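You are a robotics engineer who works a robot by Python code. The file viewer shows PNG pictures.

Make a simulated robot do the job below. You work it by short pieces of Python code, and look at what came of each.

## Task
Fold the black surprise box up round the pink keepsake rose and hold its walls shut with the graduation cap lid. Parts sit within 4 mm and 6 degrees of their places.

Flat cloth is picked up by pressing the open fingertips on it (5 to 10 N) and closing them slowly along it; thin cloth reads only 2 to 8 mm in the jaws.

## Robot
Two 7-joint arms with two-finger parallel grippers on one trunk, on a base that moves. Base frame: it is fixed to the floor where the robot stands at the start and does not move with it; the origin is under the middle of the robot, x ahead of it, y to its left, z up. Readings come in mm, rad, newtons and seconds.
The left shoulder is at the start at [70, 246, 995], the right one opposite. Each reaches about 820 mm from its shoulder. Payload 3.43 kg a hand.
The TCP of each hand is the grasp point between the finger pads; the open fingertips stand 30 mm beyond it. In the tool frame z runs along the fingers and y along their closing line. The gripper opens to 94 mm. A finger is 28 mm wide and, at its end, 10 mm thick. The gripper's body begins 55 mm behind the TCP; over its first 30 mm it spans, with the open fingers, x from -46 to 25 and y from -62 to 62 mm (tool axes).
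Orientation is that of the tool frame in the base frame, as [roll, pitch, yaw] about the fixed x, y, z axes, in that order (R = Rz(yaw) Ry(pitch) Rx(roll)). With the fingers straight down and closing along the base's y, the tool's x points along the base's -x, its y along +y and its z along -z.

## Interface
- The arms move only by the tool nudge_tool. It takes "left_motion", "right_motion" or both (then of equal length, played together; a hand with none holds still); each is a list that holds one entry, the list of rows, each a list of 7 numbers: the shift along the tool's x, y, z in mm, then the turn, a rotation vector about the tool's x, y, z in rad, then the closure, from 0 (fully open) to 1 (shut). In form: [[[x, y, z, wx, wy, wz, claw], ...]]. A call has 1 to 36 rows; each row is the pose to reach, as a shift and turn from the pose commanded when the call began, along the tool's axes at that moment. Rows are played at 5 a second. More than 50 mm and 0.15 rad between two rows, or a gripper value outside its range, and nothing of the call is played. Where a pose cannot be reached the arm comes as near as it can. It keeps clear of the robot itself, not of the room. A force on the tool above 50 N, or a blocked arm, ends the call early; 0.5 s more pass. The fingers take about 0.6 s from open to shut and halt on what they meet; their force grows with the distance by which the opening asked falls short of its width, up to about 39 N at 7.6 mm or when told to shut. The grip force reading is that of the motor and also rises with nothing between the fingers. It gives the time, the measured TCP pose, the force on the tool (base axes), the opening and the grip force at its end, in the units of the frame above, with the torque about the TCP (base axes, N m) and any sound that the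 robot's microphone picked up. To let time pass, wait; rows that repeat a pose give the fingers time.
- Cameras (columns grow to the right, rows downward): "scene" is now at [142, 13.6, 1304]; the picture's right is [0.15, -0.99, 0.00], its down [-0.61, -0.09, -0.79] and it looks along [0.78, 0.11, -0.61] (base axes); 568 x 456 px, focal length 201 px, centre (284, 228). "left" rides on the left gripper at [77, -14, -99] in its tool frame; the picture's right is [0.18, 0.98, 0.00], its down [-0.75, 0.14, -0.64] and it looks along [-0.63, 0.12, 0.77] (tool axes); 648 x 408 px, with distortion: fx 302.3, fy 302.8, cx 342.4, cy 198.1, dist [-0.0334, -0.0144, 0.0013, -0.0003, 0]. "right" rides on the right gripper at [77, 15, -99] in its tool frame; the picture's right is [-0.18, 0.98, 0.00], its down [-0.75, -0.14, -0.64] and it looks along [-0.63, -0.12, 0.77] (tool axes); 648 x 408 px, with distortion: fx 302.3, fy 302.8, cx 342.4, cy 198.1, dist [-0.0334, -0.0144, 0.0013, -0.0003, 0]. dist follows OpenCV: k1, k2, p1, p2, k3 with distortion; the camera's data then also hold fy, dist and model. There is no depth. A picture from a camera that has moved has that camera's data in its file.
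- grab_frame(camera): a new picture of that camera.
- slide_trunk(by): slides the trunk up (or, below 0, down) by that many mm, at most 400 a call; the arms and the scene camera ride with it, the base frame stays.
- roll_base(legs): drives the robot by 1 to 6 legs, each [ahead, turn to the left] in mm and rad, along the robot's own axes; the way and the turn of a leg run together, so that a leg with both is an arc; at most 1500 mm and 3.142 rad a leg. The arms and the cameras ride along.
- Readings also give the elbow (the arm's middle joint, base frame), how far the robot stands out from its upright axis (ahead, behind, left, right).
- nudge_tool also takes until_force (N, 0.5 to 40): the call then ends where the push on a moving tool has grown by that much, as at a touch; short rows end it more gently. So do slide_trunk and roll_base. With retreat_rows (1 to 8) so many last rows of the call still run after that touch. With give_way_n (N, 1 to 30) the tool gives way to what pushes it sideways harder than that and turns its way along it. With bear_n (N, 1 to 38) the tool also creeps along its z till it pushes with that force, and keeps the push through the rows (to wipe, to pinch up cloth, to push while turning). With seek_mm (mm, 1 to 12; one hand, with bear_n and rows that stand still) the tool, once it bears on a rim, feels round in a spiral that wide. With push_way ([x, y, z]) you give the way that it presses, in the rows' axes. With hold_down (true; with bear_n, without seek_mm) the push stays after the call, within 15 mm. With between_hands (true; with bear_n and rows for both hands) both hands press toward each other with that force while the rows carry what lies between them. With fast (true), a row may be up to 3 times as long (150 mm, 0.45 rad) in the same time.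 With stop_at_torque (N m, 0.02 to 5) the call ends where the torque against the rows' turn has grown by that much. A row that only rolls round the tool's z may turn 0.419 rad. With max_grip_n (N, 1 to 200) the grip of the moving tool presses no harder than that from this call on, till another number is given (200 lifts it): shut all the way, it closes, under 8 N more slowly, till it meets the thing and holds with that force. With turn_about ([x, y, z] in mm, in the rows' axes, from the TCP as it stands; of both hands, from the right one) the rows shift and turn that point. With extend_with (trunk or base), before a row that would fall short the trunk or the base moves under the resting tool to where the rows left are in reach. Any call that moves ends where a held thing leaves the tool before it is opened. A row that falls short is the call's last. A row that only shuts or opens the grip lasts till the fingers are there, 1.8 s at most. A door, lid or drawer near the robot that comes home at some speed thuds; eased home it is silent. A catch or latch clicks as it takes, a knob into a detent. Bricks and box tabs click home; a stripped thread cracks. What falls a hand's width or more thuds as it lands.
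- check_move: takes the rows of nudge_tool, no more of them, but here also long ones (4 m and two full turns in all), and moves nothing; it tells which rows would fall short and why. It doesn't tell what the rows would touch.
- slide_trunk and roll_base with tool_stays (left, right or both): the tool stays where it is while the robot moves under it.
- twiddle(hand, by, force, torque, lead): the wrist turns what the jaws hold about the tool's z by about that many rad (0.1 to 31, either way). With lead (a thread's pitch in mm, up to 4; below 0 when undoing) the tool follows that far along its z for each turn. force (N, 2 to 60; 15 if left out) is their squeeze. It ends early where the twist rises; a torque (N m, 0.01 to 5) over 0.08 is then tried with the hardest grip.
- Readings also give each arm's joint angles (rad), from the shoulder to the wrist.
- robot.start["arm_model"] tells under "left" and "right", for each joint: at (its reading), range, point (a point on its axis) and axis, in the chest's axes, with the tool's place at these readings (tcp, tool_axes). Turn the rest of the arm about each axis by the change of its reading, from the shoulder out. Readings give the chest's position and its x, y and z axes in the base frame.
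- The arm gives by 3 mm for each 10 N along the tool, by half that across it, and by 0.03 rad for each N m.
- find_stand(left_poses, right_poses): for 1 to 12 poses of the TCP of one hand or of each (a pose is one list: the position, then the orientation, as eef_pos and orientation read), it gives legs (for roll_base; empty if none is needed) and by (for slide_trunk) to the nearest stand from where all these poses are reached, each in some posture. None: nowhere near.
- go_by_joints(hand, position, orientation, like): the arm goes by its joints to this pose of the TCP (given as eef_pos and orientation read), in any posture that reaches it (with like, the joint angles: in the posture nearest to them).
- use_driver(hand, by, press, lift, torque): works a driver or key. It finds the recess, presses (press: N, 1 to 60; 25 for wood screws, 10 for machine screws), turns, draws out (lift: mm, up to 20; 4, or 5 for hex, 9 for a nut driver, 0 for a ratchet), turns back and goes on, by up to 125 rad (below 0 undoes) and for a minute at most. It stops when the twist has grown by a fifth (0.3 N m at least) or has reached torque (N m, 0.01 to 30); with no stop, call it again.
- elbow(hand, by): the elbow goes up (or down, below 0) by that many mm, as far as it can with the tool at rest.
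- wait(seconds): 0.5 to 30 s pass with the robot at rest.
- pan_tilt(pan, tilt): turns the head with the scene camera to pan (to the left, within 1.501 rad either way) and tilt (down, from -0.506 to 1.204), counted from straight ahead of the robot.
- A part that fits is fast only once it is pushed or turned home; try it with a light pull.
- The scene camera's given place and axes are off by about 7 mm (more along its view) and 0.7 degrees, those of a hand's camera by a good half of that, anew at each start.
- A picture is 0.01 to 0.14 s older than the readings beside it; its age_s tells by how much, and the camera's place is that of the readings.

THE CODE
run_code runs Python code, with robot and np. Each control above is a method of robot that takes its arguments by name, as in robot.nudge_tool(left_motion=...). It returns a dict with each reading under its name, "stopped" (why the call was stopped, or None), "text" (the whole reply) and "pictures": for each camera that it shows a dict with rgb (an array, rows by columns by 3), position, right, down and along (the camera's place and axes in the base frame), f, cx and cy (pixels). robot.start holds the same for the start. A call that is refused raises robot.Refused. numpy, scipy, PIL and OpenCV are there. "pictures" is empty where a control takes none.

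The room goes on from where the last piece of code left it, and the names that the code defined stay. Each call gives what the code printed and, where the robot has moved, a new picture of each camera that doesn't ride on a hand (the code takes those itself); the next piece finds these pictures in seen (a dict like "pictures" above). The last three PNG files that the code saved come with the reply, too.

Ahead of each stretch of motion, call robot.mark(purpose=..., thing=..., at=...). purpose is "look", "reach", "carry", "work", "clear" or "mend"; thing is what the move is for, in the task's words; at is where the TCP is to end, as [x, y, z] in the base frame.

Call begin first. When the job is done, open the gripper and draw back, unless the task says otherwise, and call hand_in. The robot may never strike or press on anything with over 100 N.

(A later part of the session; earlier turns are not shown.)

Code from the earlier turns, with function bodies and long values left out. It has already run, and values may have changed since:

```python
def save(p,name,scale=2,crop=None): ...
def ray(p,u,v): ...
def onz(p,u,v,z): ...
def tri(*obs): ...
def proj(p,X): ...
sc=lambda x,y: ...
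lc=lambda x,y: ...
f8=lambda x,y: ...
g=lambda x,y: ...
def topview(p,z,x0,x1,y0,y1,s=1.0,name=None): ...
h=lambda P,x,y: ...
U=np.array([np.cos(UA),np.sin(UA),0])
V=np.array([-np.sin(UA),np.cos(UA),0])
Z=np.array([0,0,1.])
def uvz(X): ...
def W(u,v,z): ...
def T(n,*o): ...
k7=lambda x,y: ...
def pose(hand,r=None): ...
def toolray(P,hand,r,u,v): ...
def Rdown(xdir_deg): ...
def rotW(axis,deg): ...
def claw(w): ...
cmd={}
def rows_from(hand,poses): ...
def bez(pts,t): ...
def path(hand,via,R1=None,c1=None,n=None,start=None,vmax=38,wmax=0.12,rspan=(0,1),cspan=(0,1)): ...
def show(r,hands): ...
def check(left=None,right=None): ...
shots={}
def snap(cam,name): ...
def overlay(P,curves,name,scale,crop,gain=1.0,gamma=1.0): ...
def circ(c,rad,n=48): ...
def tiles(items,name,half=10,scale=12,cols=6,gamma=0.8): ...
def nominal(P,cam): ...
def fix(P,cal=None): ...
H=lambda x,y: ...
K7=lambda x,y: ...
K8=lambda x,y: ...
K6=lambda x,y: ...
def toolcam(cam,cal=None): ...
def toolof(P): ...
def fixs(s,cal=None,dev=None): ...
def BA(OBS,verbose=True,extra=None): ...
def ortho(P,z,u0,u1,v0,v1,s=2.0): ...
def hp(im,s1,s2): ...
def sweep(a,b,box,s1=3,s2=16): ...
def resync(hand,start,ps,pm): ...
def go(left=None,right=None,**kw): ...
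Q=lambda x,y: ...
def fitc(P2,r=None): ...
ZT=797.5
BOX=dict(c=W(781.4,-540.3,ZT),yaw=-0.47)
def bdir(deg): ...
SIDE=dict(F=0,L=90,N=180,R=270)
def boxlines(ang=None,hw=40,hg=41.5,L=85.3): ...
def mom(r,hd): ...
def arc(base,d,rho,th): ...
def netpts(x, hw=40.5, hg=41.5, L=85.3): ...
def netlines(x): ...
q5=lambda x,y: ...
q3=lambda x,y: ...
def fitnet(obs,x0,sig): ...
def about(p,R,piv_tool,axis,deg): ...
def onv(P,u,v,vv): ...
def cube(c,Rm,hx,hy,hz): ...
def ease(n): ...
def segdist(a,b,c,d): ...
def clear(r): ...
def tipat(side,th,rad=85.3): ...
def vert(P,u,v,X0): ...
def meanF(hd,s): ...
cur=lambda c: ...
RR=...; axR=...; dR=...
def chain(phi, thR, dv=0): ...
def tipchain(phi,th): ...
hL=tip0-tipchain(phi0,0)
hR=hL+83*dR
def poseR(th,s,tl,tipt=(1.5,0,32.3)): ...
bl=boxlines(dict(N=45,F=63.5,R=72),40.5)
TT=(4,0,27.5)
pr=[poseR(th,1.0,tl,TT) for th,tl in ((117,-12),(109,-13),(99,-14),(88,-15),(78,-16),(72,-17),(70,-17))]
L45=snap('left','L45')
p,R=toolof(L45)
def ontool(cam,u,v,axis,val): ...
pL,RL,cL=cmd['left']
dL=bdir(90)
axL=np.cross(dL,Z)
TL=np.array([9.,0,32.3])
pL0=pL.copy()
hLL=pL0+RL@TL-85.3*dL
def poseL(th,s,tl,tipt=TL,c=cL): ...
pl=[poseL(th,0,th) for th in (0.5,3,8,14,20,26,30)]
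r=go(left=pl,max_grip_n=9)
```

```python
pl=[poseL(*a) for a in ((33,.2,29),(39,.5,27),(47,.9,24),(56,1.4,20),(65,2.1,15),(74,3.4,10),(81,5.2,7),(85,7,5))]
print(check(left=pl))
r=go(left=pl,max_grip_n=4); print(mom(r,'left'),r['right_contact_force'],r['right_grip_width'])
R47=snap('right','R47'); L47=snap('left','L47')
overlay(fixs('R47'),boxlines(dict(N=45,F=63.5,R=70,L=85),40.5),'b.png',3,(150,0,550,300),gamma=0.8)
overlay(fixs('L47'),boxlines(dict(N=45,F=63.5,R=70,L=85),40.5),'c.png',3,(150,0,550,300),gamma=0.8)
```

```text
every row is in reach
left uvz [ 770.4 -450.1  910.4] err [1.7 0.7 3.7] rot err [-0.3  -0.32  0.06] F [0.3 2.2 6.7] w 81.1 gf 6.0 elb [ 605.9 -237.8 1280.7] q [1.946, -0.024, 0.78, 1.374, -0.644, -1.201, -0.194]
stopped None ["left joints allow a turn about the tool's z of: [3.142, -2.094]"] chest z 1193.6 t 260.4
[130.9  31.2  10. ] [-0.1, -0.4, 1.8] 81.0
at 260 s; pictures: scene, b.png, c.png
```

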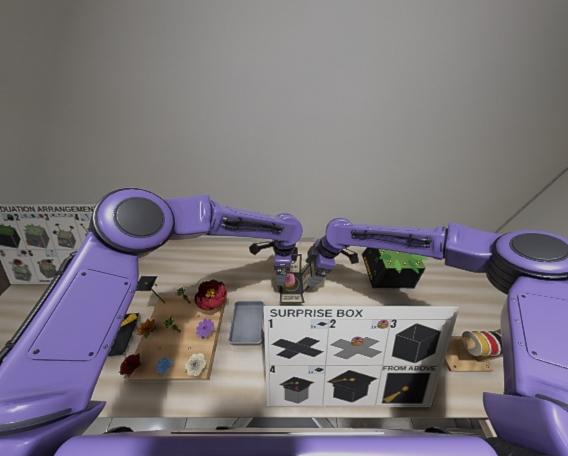

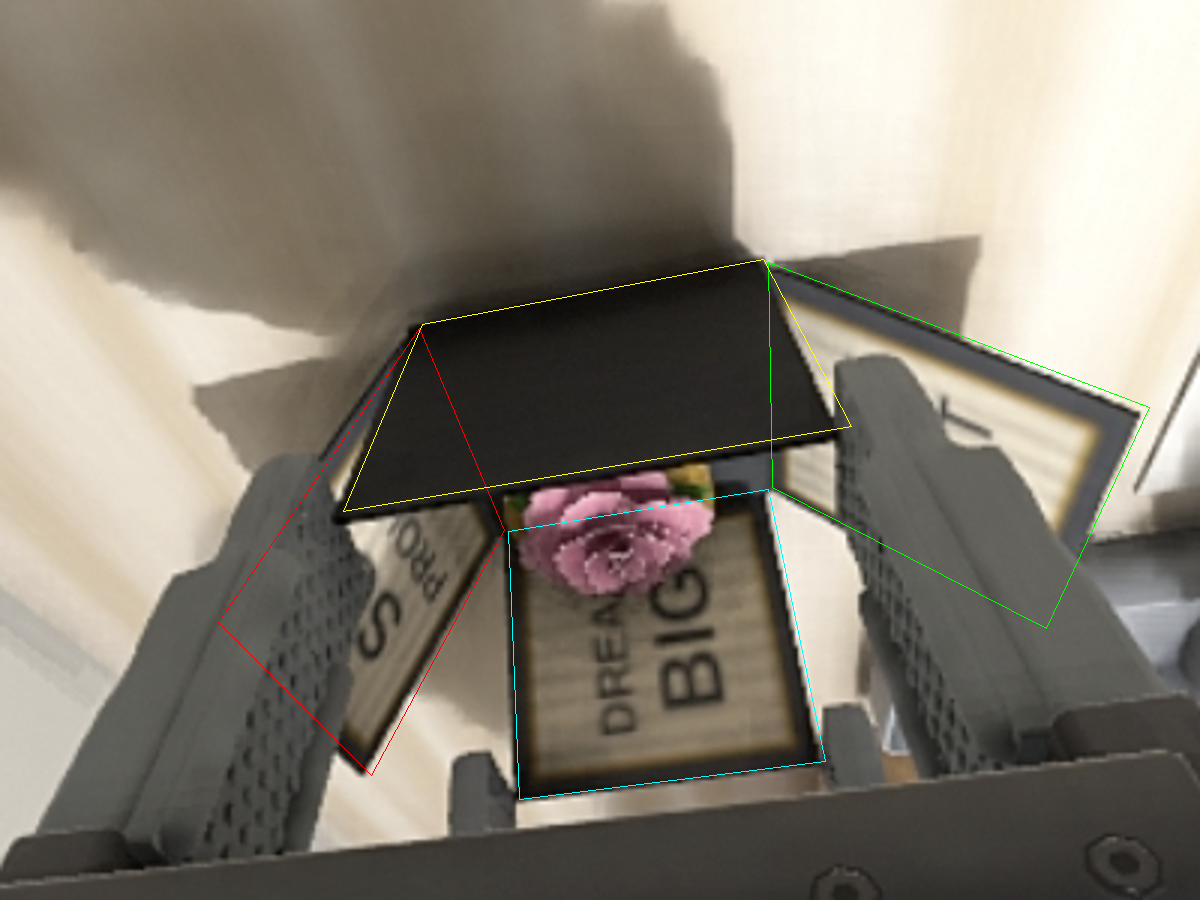

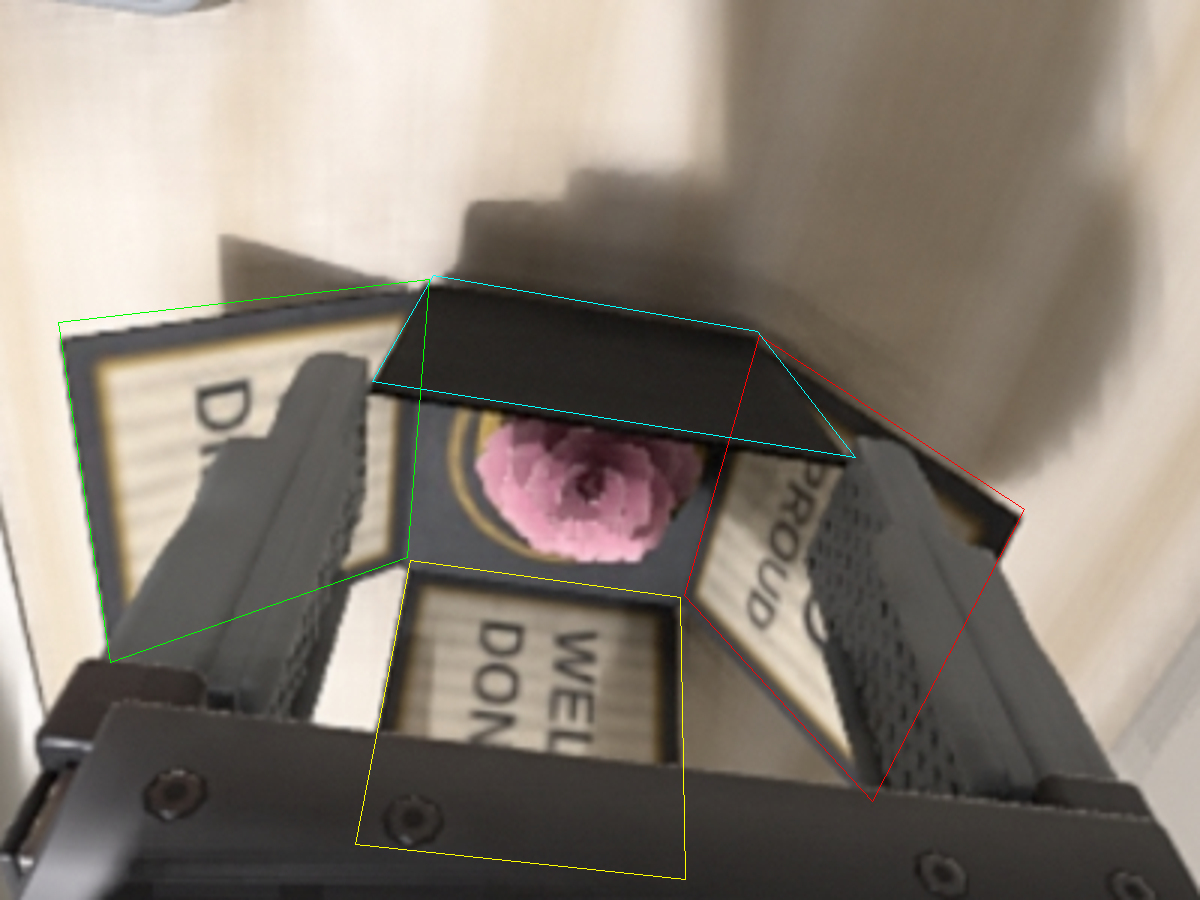

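```python
print(BOX)
for h in ['left','right']:
    print(h, uvz(cmd[h][0]), cmd[h][2])
```

```text
{'c': array([910.11369255,  35.84140943, 797.5       ]), 'yaw': -0.8}
left [ 768.7 -450.8  906.7] 0.19148936170212771
right [ 769.1 -562.   904. ] 0.18085106382978722
at 260 s; pictures: none, as the robot has not moved
```

```python
print('hLL',uvz(hLL),'hR',uvz(hR),'dL',dL,'axL',axL,'dR',dR,'axR',axR); print(RL,RR,TL)
```

```text
hLL [ 768.7 -445.8  797.3] hR [ 770.  -528.9  797.3] dL [-0.55629562  0.83098447  0.        ] axL [ 0.83098447  0.55629562 -0.        ] dR [ 0.54791788 -0.83653213 -0.        ] axR [-0.83653213 -0.54791788  0.        ]
[[-5.53824076e-01  8.32627249e-01 -3.27970482e-03]
 [ 8.32632889e-01  5.53824762e-01 -7.78278935e-04]
 [ 1.16836549e-03 -3.16181971e-03 -9.99994319e-01]] [[ 5.44994598e-01 -8.38435998e-01  2.44229119e-03]
 [-8.38439552e-01 -5.44992000e-01  1.68482384e-03]
 [-8.15877975e-05 -2.96593342e-03 -9.99995598e-01]] [ 9.   0.  32.3]
at 260 s; pictures: none, as the robot has not moved
```

```python
S=snap('scene','S48'); L_=snap('left','L48'); R_=snap('right','R48')
```

```text
at 260 s; pictures: none, as the robot has not moved
```

```python
save(S,'s.png',2); save(L_,'l.png',2); save(R_,'r.png',2)
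```

```text
at 260 s; pictures: s.png, l.png, r.png
```

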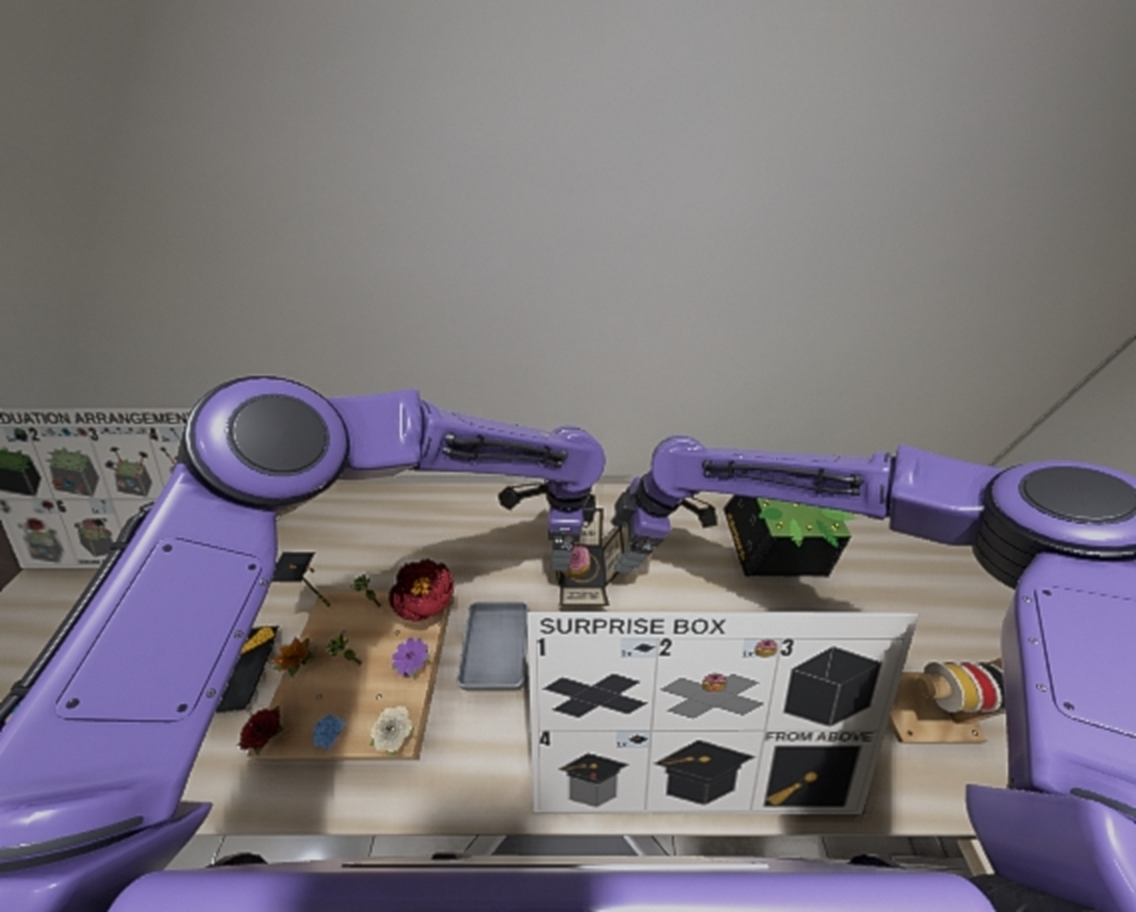

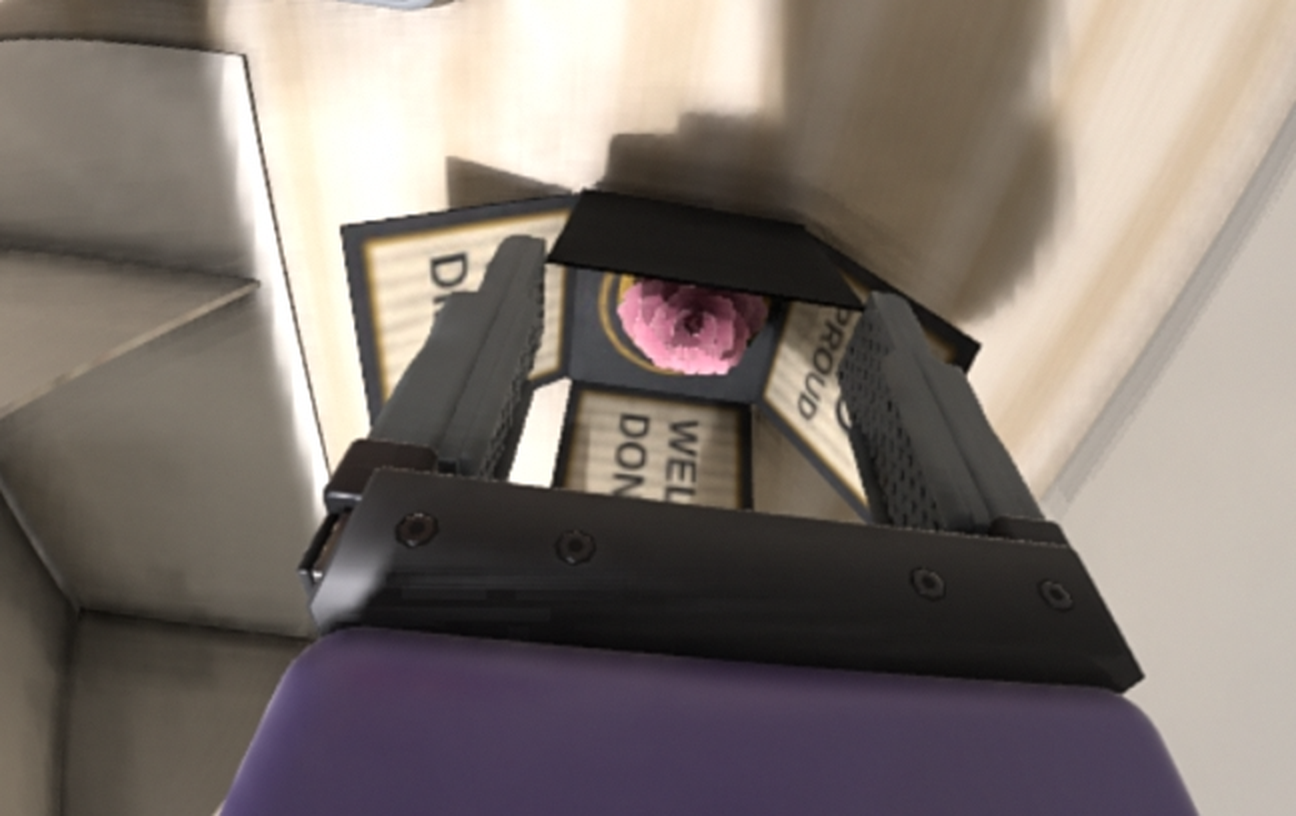

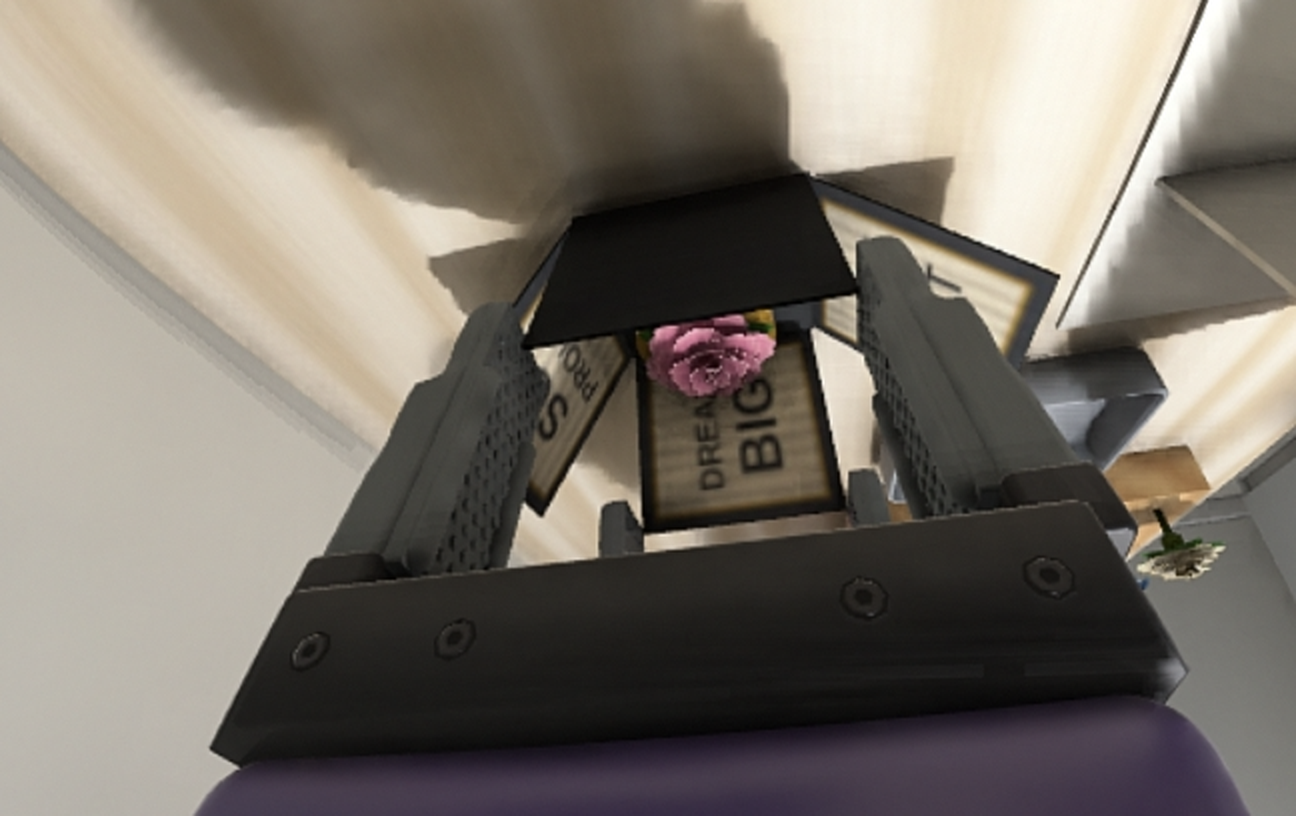

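```python
p0,R0,c0=cmd['right']
tgt=W(770,-628,930)
robot.mark(purpose='clear',thing='right wall of the black surprise box',at=tgt.tolist())
rows=[(p0,R0,claw(88)),(p0,R0,0.0)]
rows+=path('right',[p0-18*R0[:,2],tgt],R1=R0,c1=0.0,start=(p0,R0,0.0),n=6)
print(check(right=rows))
r=go(right=rows); clear(r)
R_=snap('right','R49'); L_=snap('left','L49')
save(R_,'r.png',2); save(L_,'l.png',2)
print(uvz(r['left_contact_force']))
```

```text
every row is in reach
right uvz [ 769.2 -627.8  930.8] err [-0.8  0.2  0.8] rot err [0.   0.02 0.32] F [0.1 0.3 0.7] w 94.0 gf 0.1 elb [ 536.8 -896.6 1227.2] q [1.817, 0.824, 1.042, 1.733, -0.908, -1.159, -0.503]
stopped None ["right joints allow a turn about the tool's z of: [4.887, -2.618]"] chest z 1190.5 t 262.7
left board clearance (axis): upper 269.0 fore 172.0 hand 198.0
right board clearance (axis): upper 172.0 fore 132.0 hand 198.0
[0.2 0.8 5.9]
at 263 s; pictures: scene, r.png, l.png
```

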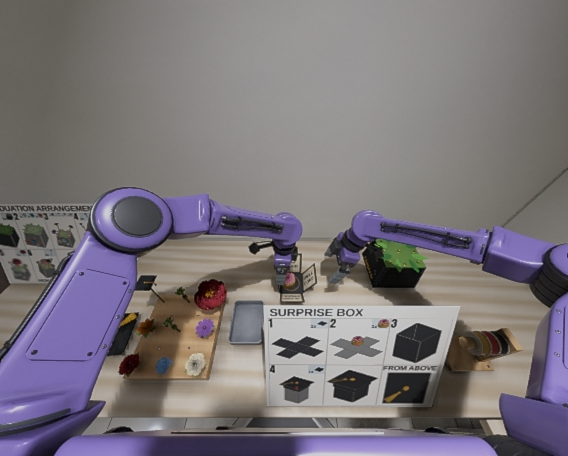

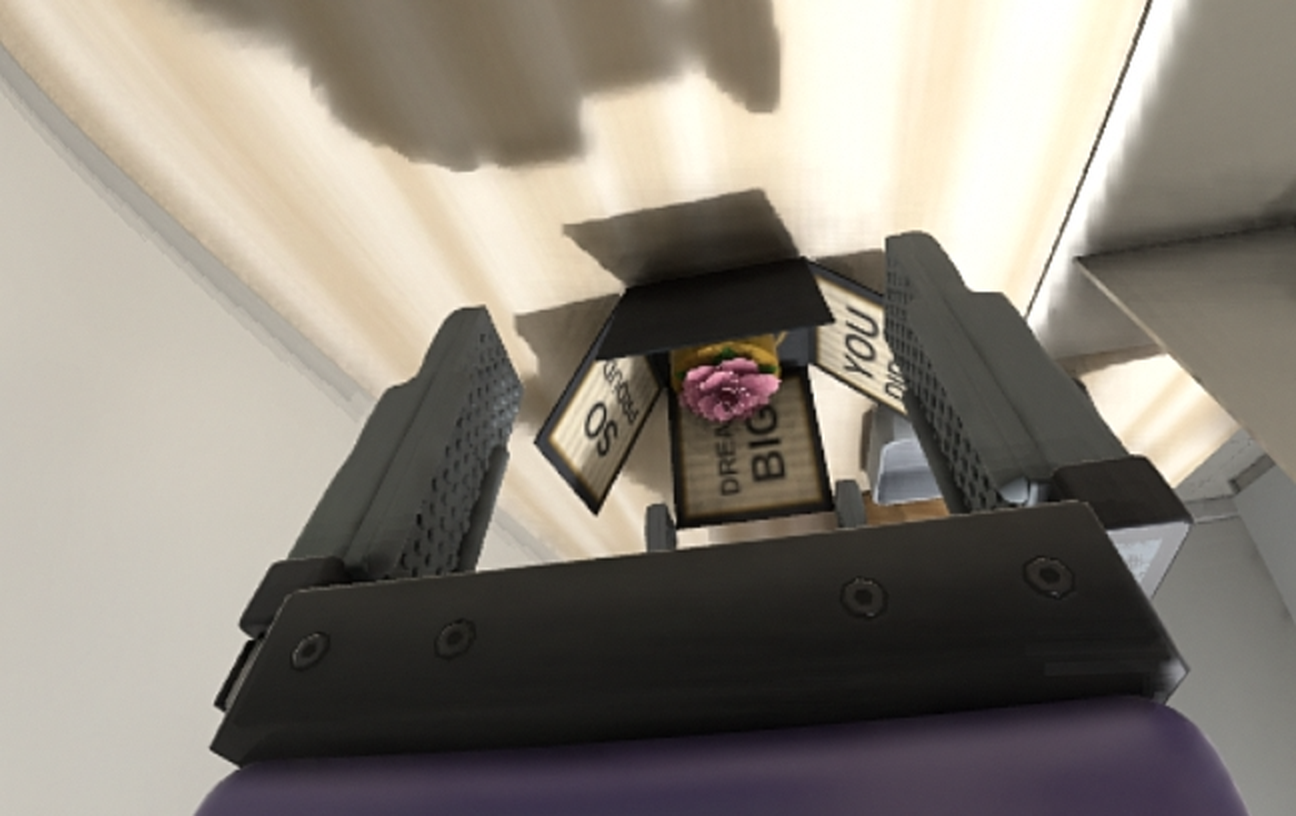

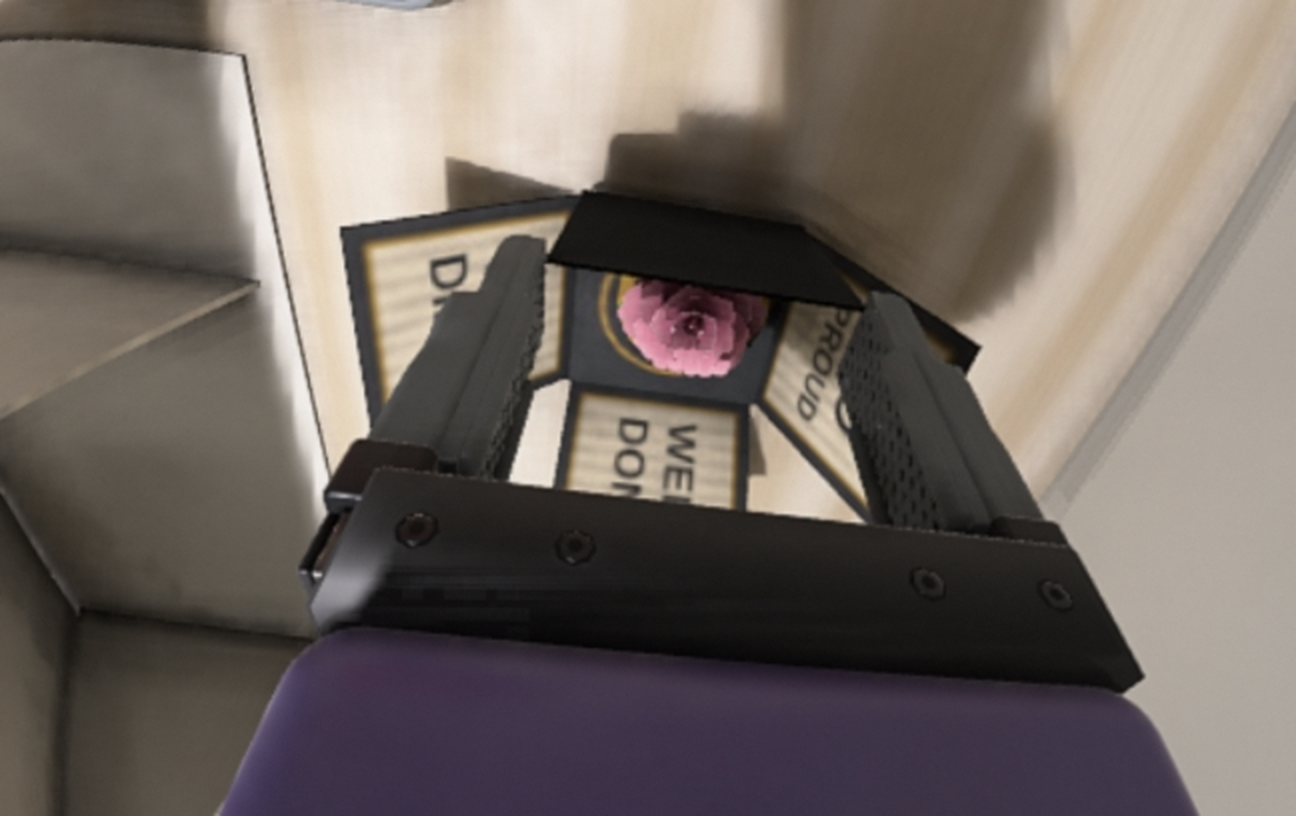

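```python
PR=fixs('R49'); PL=fixs('L49')
overlay(PR,netlines(np.array([0,0,0,0,0,0,63.5,85,45,62.])),'r.png',4,(240,100,480,290),gamma=0.7)
save(shots['R49'],'r2.png',4,(240,100,480,290))
save(shots['L49'],'l2.png',4,(240,80,480,270))
```

```text
at 263 s; pictures: r.png, r2.png, l2.png
```

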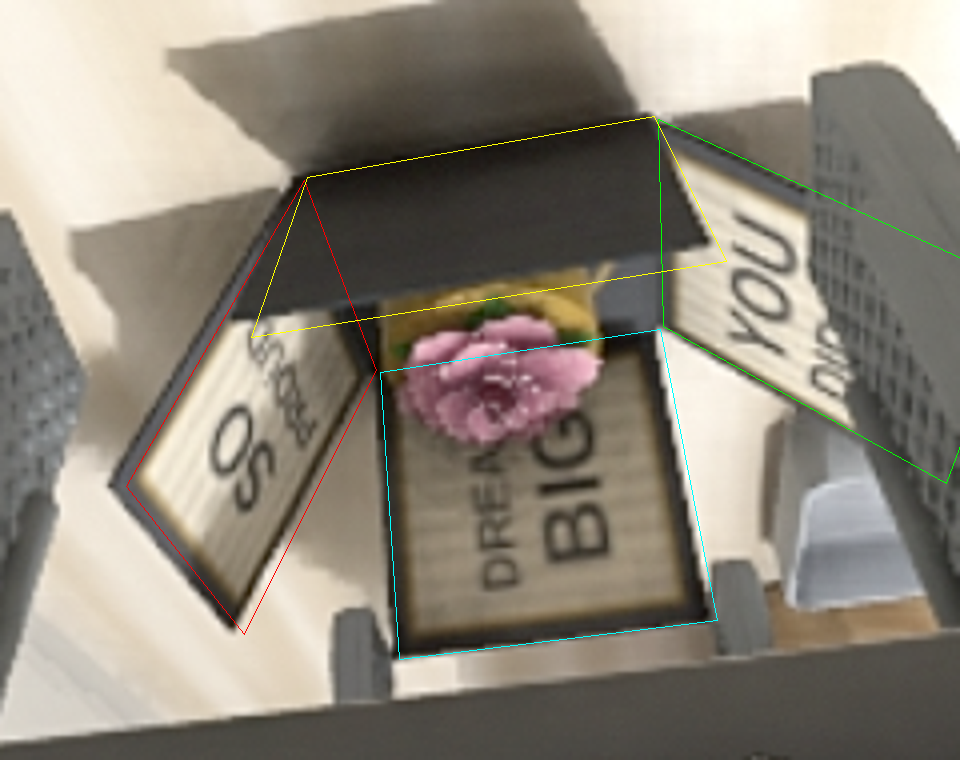

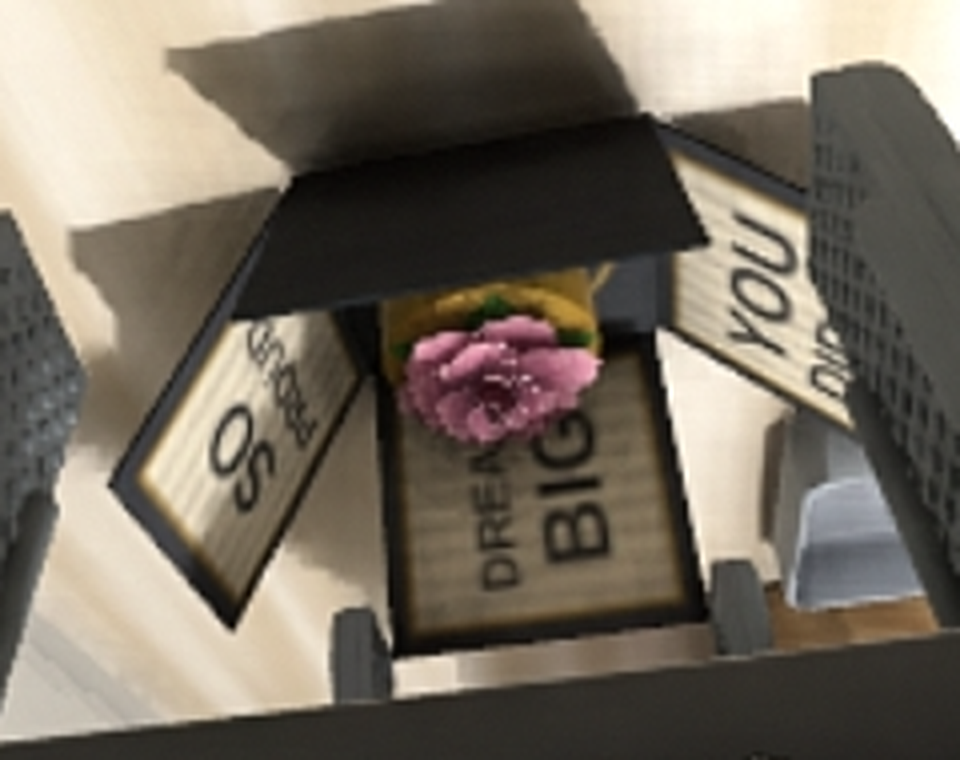

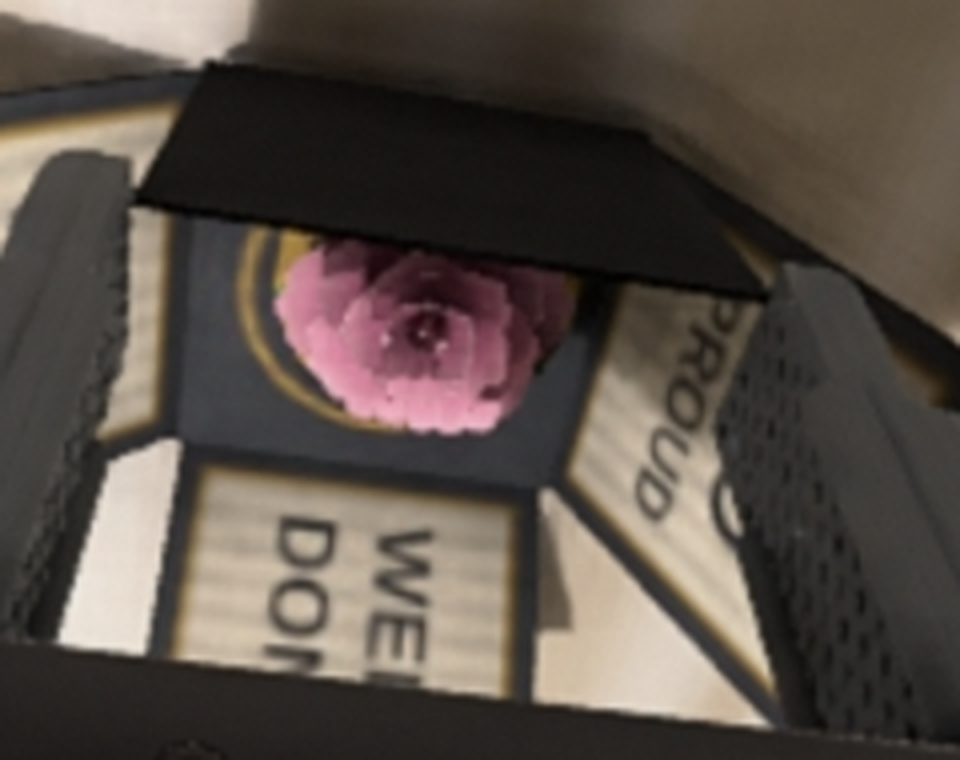

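```python
q4=lambda x,y,x0=240,y0=100:np.array((x0+x/4-.5,y0+y/4-.5))
print(list(SIDE.items()))
o=netpts(np.array([0,0,0,0,0,0,63.5,85,45,62.]))
for k in o: print(k,uvz(o[k]),((proj(PR,o[k])[0]-[240,100]+.5)*4).round())
obs=[(PR,'Rt+',q4(233,318)),(PR,'Rt-',q4(711,243)),(PR,'Rh-',q4(648,113)),(PR,'Rh+',q4(293,177)),(PR,'Ft-',q4(108,484)),(PR,'Ft+',q4(234,631)),(PR,'Lt-',q4(394,657)),(PR,'Lt+',q4(709,620)),(PR,'Lh+',q4(656,328)),(PR,'Lh-',q4(375,375))]
xR=fitnet(obs,np.array([0,0,0,0,0,0,63.5,85,45,62.]),np.array([5,5,2,.5,.5,3,10,10,10,10.]))
```

```text
[('F', 0), ('L', 90), ('N', 180), ('R', 270)]
Fh+ [ 811.6 -447.4  797.5] [376. 371.]
Fh- [ 810.4 -528.4  797.5] [305. 181.]
Ft+ [ 849.6 -447.9  873.8] [244. 635.]
Ft- [ 848.5 -528.9  873.8] [126. 486.]
Lh+ [ 729.6 -445.2  797.5] [660. 330.]
Lh- [ 810.6 -446.4  797.5] [380. 372.]
Lt+ [ 729.7 -437.8  882.5] [718. 620.]
Lt- [ 810.7 -438.9  882.5] [400. 660.]
Nh+ [ 727.4 -527.2  797.5] [659. 119.]
Nh- [ 728.6 -446.2  797.5] [664. 327.]
Nt+ [ 667.1 -526.4  857.8] [1021.  285.]
Nt- [ 668.3 -445.4  857.8] [947. 484.]
Rh+ [ 809.4 -529.4  797.5] [308. 177.]
Rh- [ 728.4 -528.2  797.5] [654. 117.]
Rt+ [ 808.9 -569.4  872.8] [252. 337.]
Rt- [ 727.9 -568.3  872.8] [726. 262.]
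fit [ 1.8 -1.2  0.1  0.   0.1  0.3 62.5 85.2 45.  59.9] res [[-0.2, 0.4], [-0.1, -0.3], [-0.6, 0.4], [1.3, -0.3], [0.3, -0.1], [-0.4, 0.3], [-0.4, 0.5], [0.6, -0.2], [-0.3, -0.0], [-0.1, -0.9]]
at 263 s; pictures: none, as the robot has not moved
```

```python
ql=lambda x,y:q4(x,y,240,80)
o=netpts(np.array([0,0,0,0,0,0,62.5,85,45,60.]))
for k in o: print(k,((proj(PL,o[k])[0]-[240,80]+.5)*4).round(),end='; ')
obsL=[(PL,'Lt+',ql(135,202)),(PL,'Lt-',ql(768,298)),(PL,'Lh+',ql(208,62)),(PL,'Lh-',ql(647,132)),(PL,'Rh-',ql(182,443)),(PL,'Rh+',ql(539,490)),(PL,'Fh-',ql(549,485)),(PL,'Nh+',ql(177,436)),(PL,'Nt-',np.array(H(341,226))),(PL,'Ft+',np.array(H(981,347)))]
xL=fitnet(obsL,np.array([0,0,0,0,0,0,62.5,85,45,60.]),np.array([5,5,2,.5,.5,3,10,10,10,10.]))
cL_=BOX['c']+xL[0]*U+xL[1]*V+xL[2]*Z; cR_=BOX['c']+xR[0]*U+xR[1]*V+xR[2]*Z
print(uvz(cL_),uvz(cR_))
# flower centre in box coordinates by two rays
oL,dl=ray(PL,*ql(424,329)); oR,dr=ray(PR,*q4(495,403))
A=np.zeros((3,3)); b=np.zeros(3)
for o_,d_ in((oL-cL_,dl),(oR-cR_,dr)):
    Mm=np.eye(3)-np.outer(d_,d_); A+=Mm; b+=Mm@o_
X=np.linalg.solve(A,b); print('flower centre',uvz(X),np.linalg.norm(np.cross(X-(oL-cL_),dl)))
off=X*[1,1,0]
overlay(PL,[circ(cL_+1*Z,30),circ(cL_+off+1*Z,28),circ(cL_+off+19*Z,28),circ(cL_+off+31*Z,25)]+netlines(xL),'l.png',5,(250,90,440,230),gamma=0.7)
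overlay(PR,[circ(cR_+1*Z,30),circ(cR_+off+1*Z,28),circ(cR_+off+19*Z,28),circ(cR_+off+31*Z,25)],'r.png',8,(310,140,430,230),gamma=0.7)
```

```text
Fh+ [653. 127.]; Fh- [552. 473.]; Ft+ [1013.  358.]; Ft- [810. 747.]; Lh+ [218.  48.]; Lh- [650. 121.]; Lt+ [137. 189.]; Lt- [781. 291.]; Nh+ [183. 423.]; Nh- [212.  52.]; Nt+ [-213.  564.]; Nt- [-283.  111.]; Rh+ [547. 476.]; Rh- [187. 427.]; Rt+ [534. 869.]; Rt- [119. 826.]; fit [-0.8 -2.9  0.3 -0.5  0.1 -0.  62.5 84.6 46.5 60. ] res [[-0.9, -0.4], [1.1, 0.7], [1.2, 0.3], [-1.3, 0.9], [0.1, -0.9], [0.5, -0.5], [-0.6, 0.0], [0.3, -0.2], [-0.3, 0.3], [-0.1, -0.6]]
[ 768.7 -490.2  797.8] [ 771.3 -488.5  797.6]
flower centre [ 4.  12.8 35.5] 0.7404976976252523
at 263 s; pictures: l.png, r.png
```

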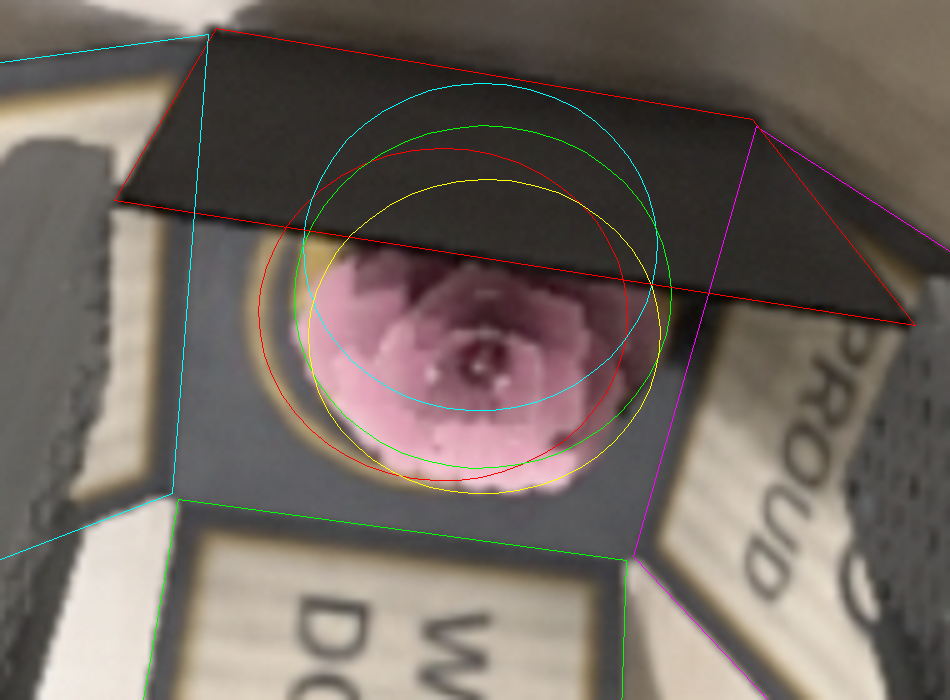

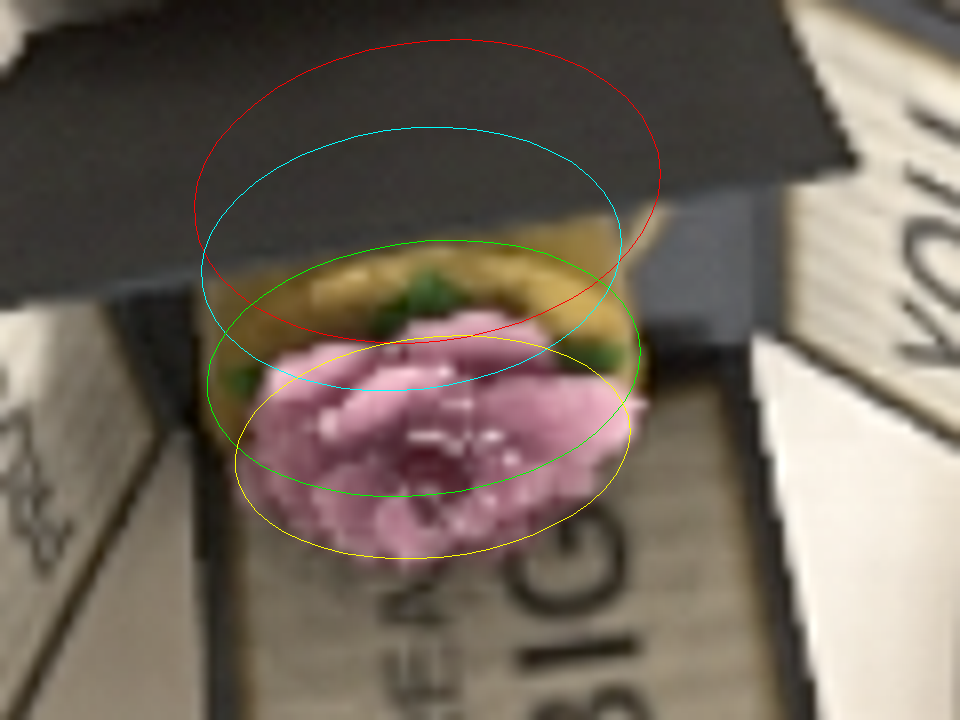

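```python
rows=[poseL(85+23*e,7-1.0*min(1,2*e),5+6*e) for e in ease(7)]
print(check(left=rows+[poseL(113,6,13),poseL(118,6,15)]))
robot.mark(purpose='work',thing='left wall of the black surprise box',at=rows[-1][0].tolist())
r=go(left=rows); clear(r)
R_=snap('right','R50'); L_=snap('left','L50')
save(R_,'r2.png',4,(240,100,480,290)); save(L_,'l.png',2)
```

```text
every row is in reach
left uvz [ 770.5 -485.8  904.3] err [ 2.3 -0.5  1.6] rot err [-0.48 -0.53  0.1 ] F [-0.4 -1.5  4. ] w 81.1 gf 5.7 elb [ 601.6 -286.9 1261.3] q [1.901, -0.195, 0.768, 1.196, -0.555, -1.346, -0.131]
stopped None ["left joints allow a turn about the tool's z of: [3.142, -1.222]"] chest z 1190.5 t 264.4
left board clearance (axis): upper 231.0 fore 157.0 hand 198.0
right board clearance (axis): upper 172.0 fore 132.0 hand 198.0
at 264 s; pictures: scene, r2.png, l.png
```

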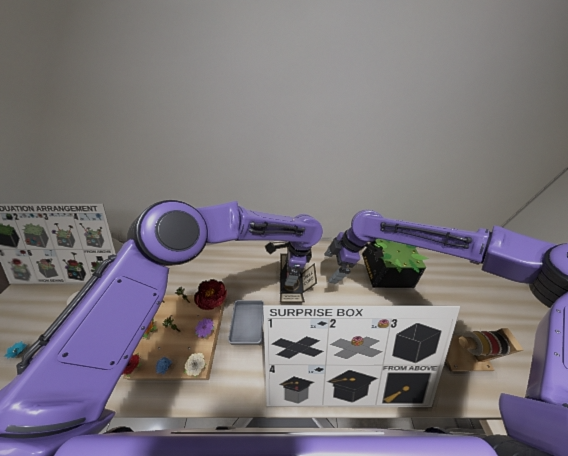

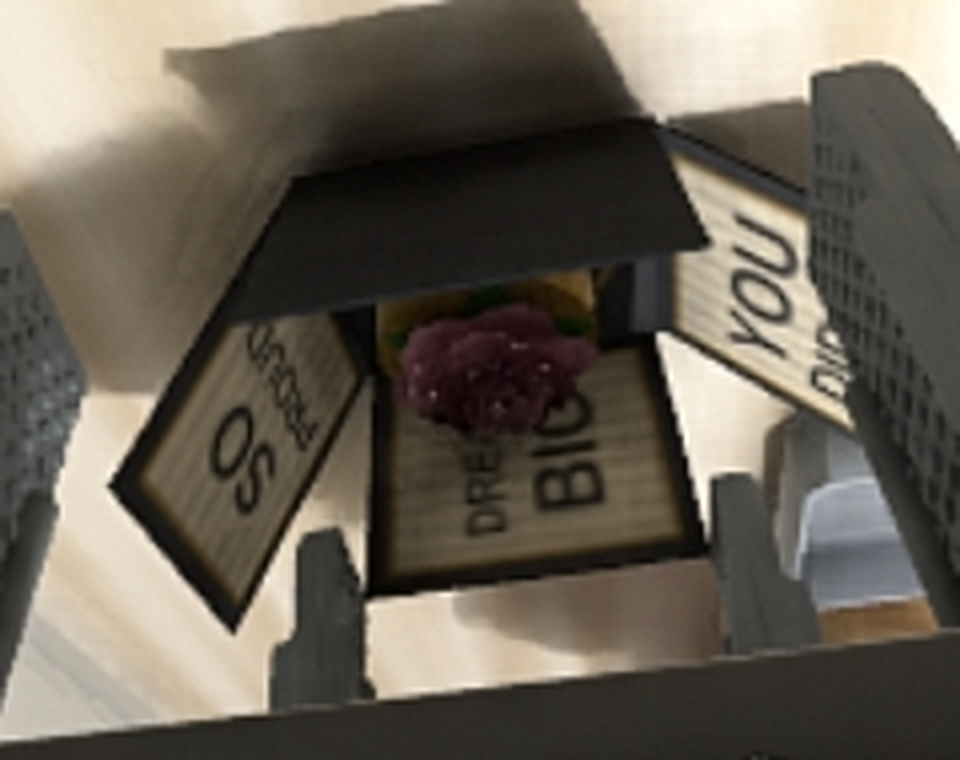

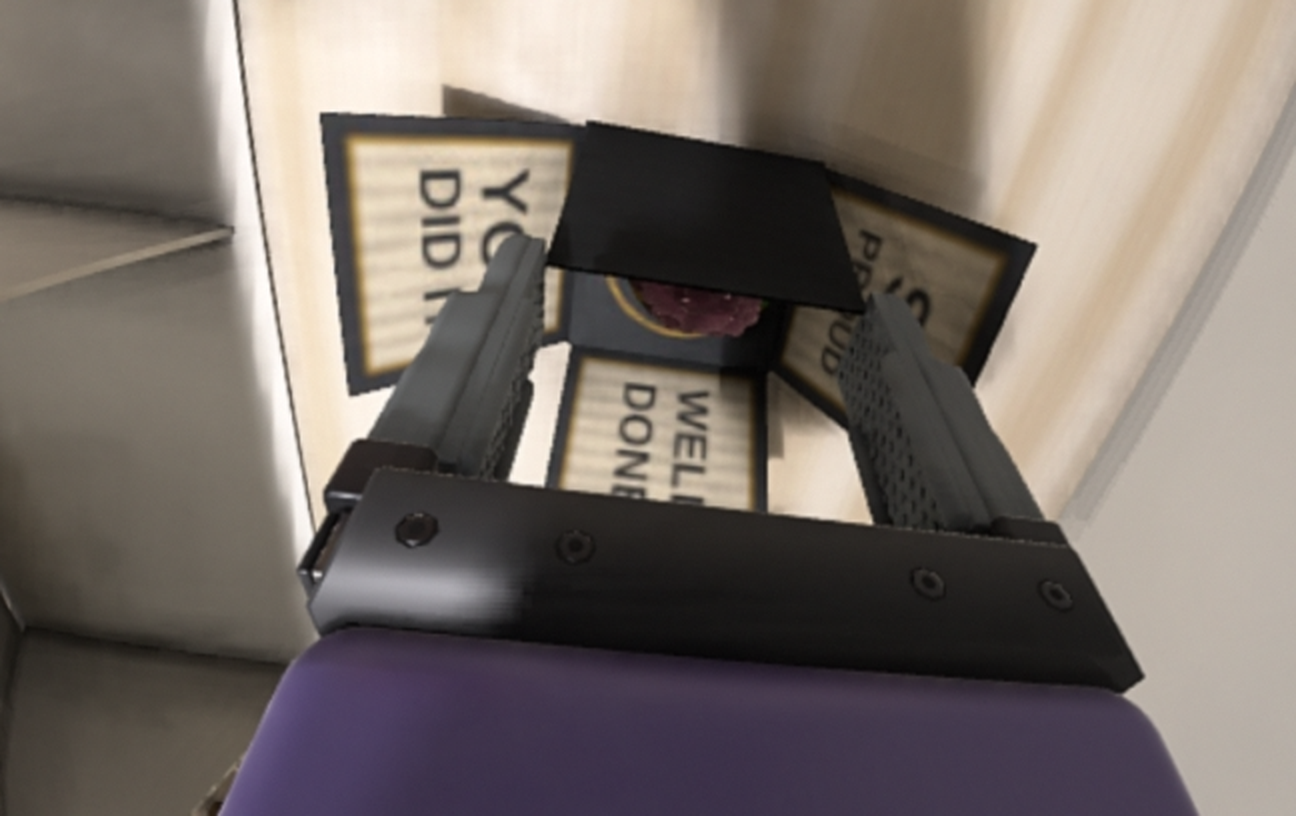

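```python
PR=fixs('R50')
obs=[(PR,'Rt+',q4(233,318)),(PR,'Rt-',q4(711,243)),(PR,'Rh-',q4(648,113)),(PR,'Rh+',q4(293,177)),(PR,'Ft-',q4(108,484)),(PR,'Ft+',q4(234,631)),(PR,'Lt-',q4(367,596)),(PR,'Lt+',q4(708,553)),(PR,'Lh+',q4(656,328)),(PR,'Lh-',q4(375,375))]
x=fitnet(obs,np.array([1.8,-1.2,0,0,0,0,63.5,108,45,60.]),np.array([5,5,2,.5,.5,3,10,10,10,10.]))
print('before',uvz(onz(PR,*q4(495,403),cR_[2]+35.5)-cR_))
off=W(4,8,0)
overlay(PR,[circ(cR_+1*Z,30),circ(cR_+off+1*Z,28),circ(cR_+off+19*Z,28),circ(cR_+off+31*Z,25),np.array([cR_+off+35.5*Z])],'r.png',8,(310,140,430,230),gamma=0.5)
overlay(fixs('R49'),[np.array([cR_+W(4,12.8,35.5)])],'r2.png',8,(310,140,430,230),gamma=0.8)
```

```text
fit [ 1.900e+00 -1.600e+00 -2.000e-01  0.000e+00  1.000e-01  3.000e-01
  6.250e+01  1.068e+02  4.500e+01  5.990e+01] res [[-0.2, 0.4], [-0.1, -0.3], [-0.7, 0.4], [1.3, -0.3], [0.2, -0.1], [-0.4, 0.4], [-0.6, 0.4], [0.8, -0.3], [-0.3, 0.0], [-0.1, -0.8]]
before [ 4.8 11.9 35.5]
at 264 s; pictures: r.png, r2.png
```

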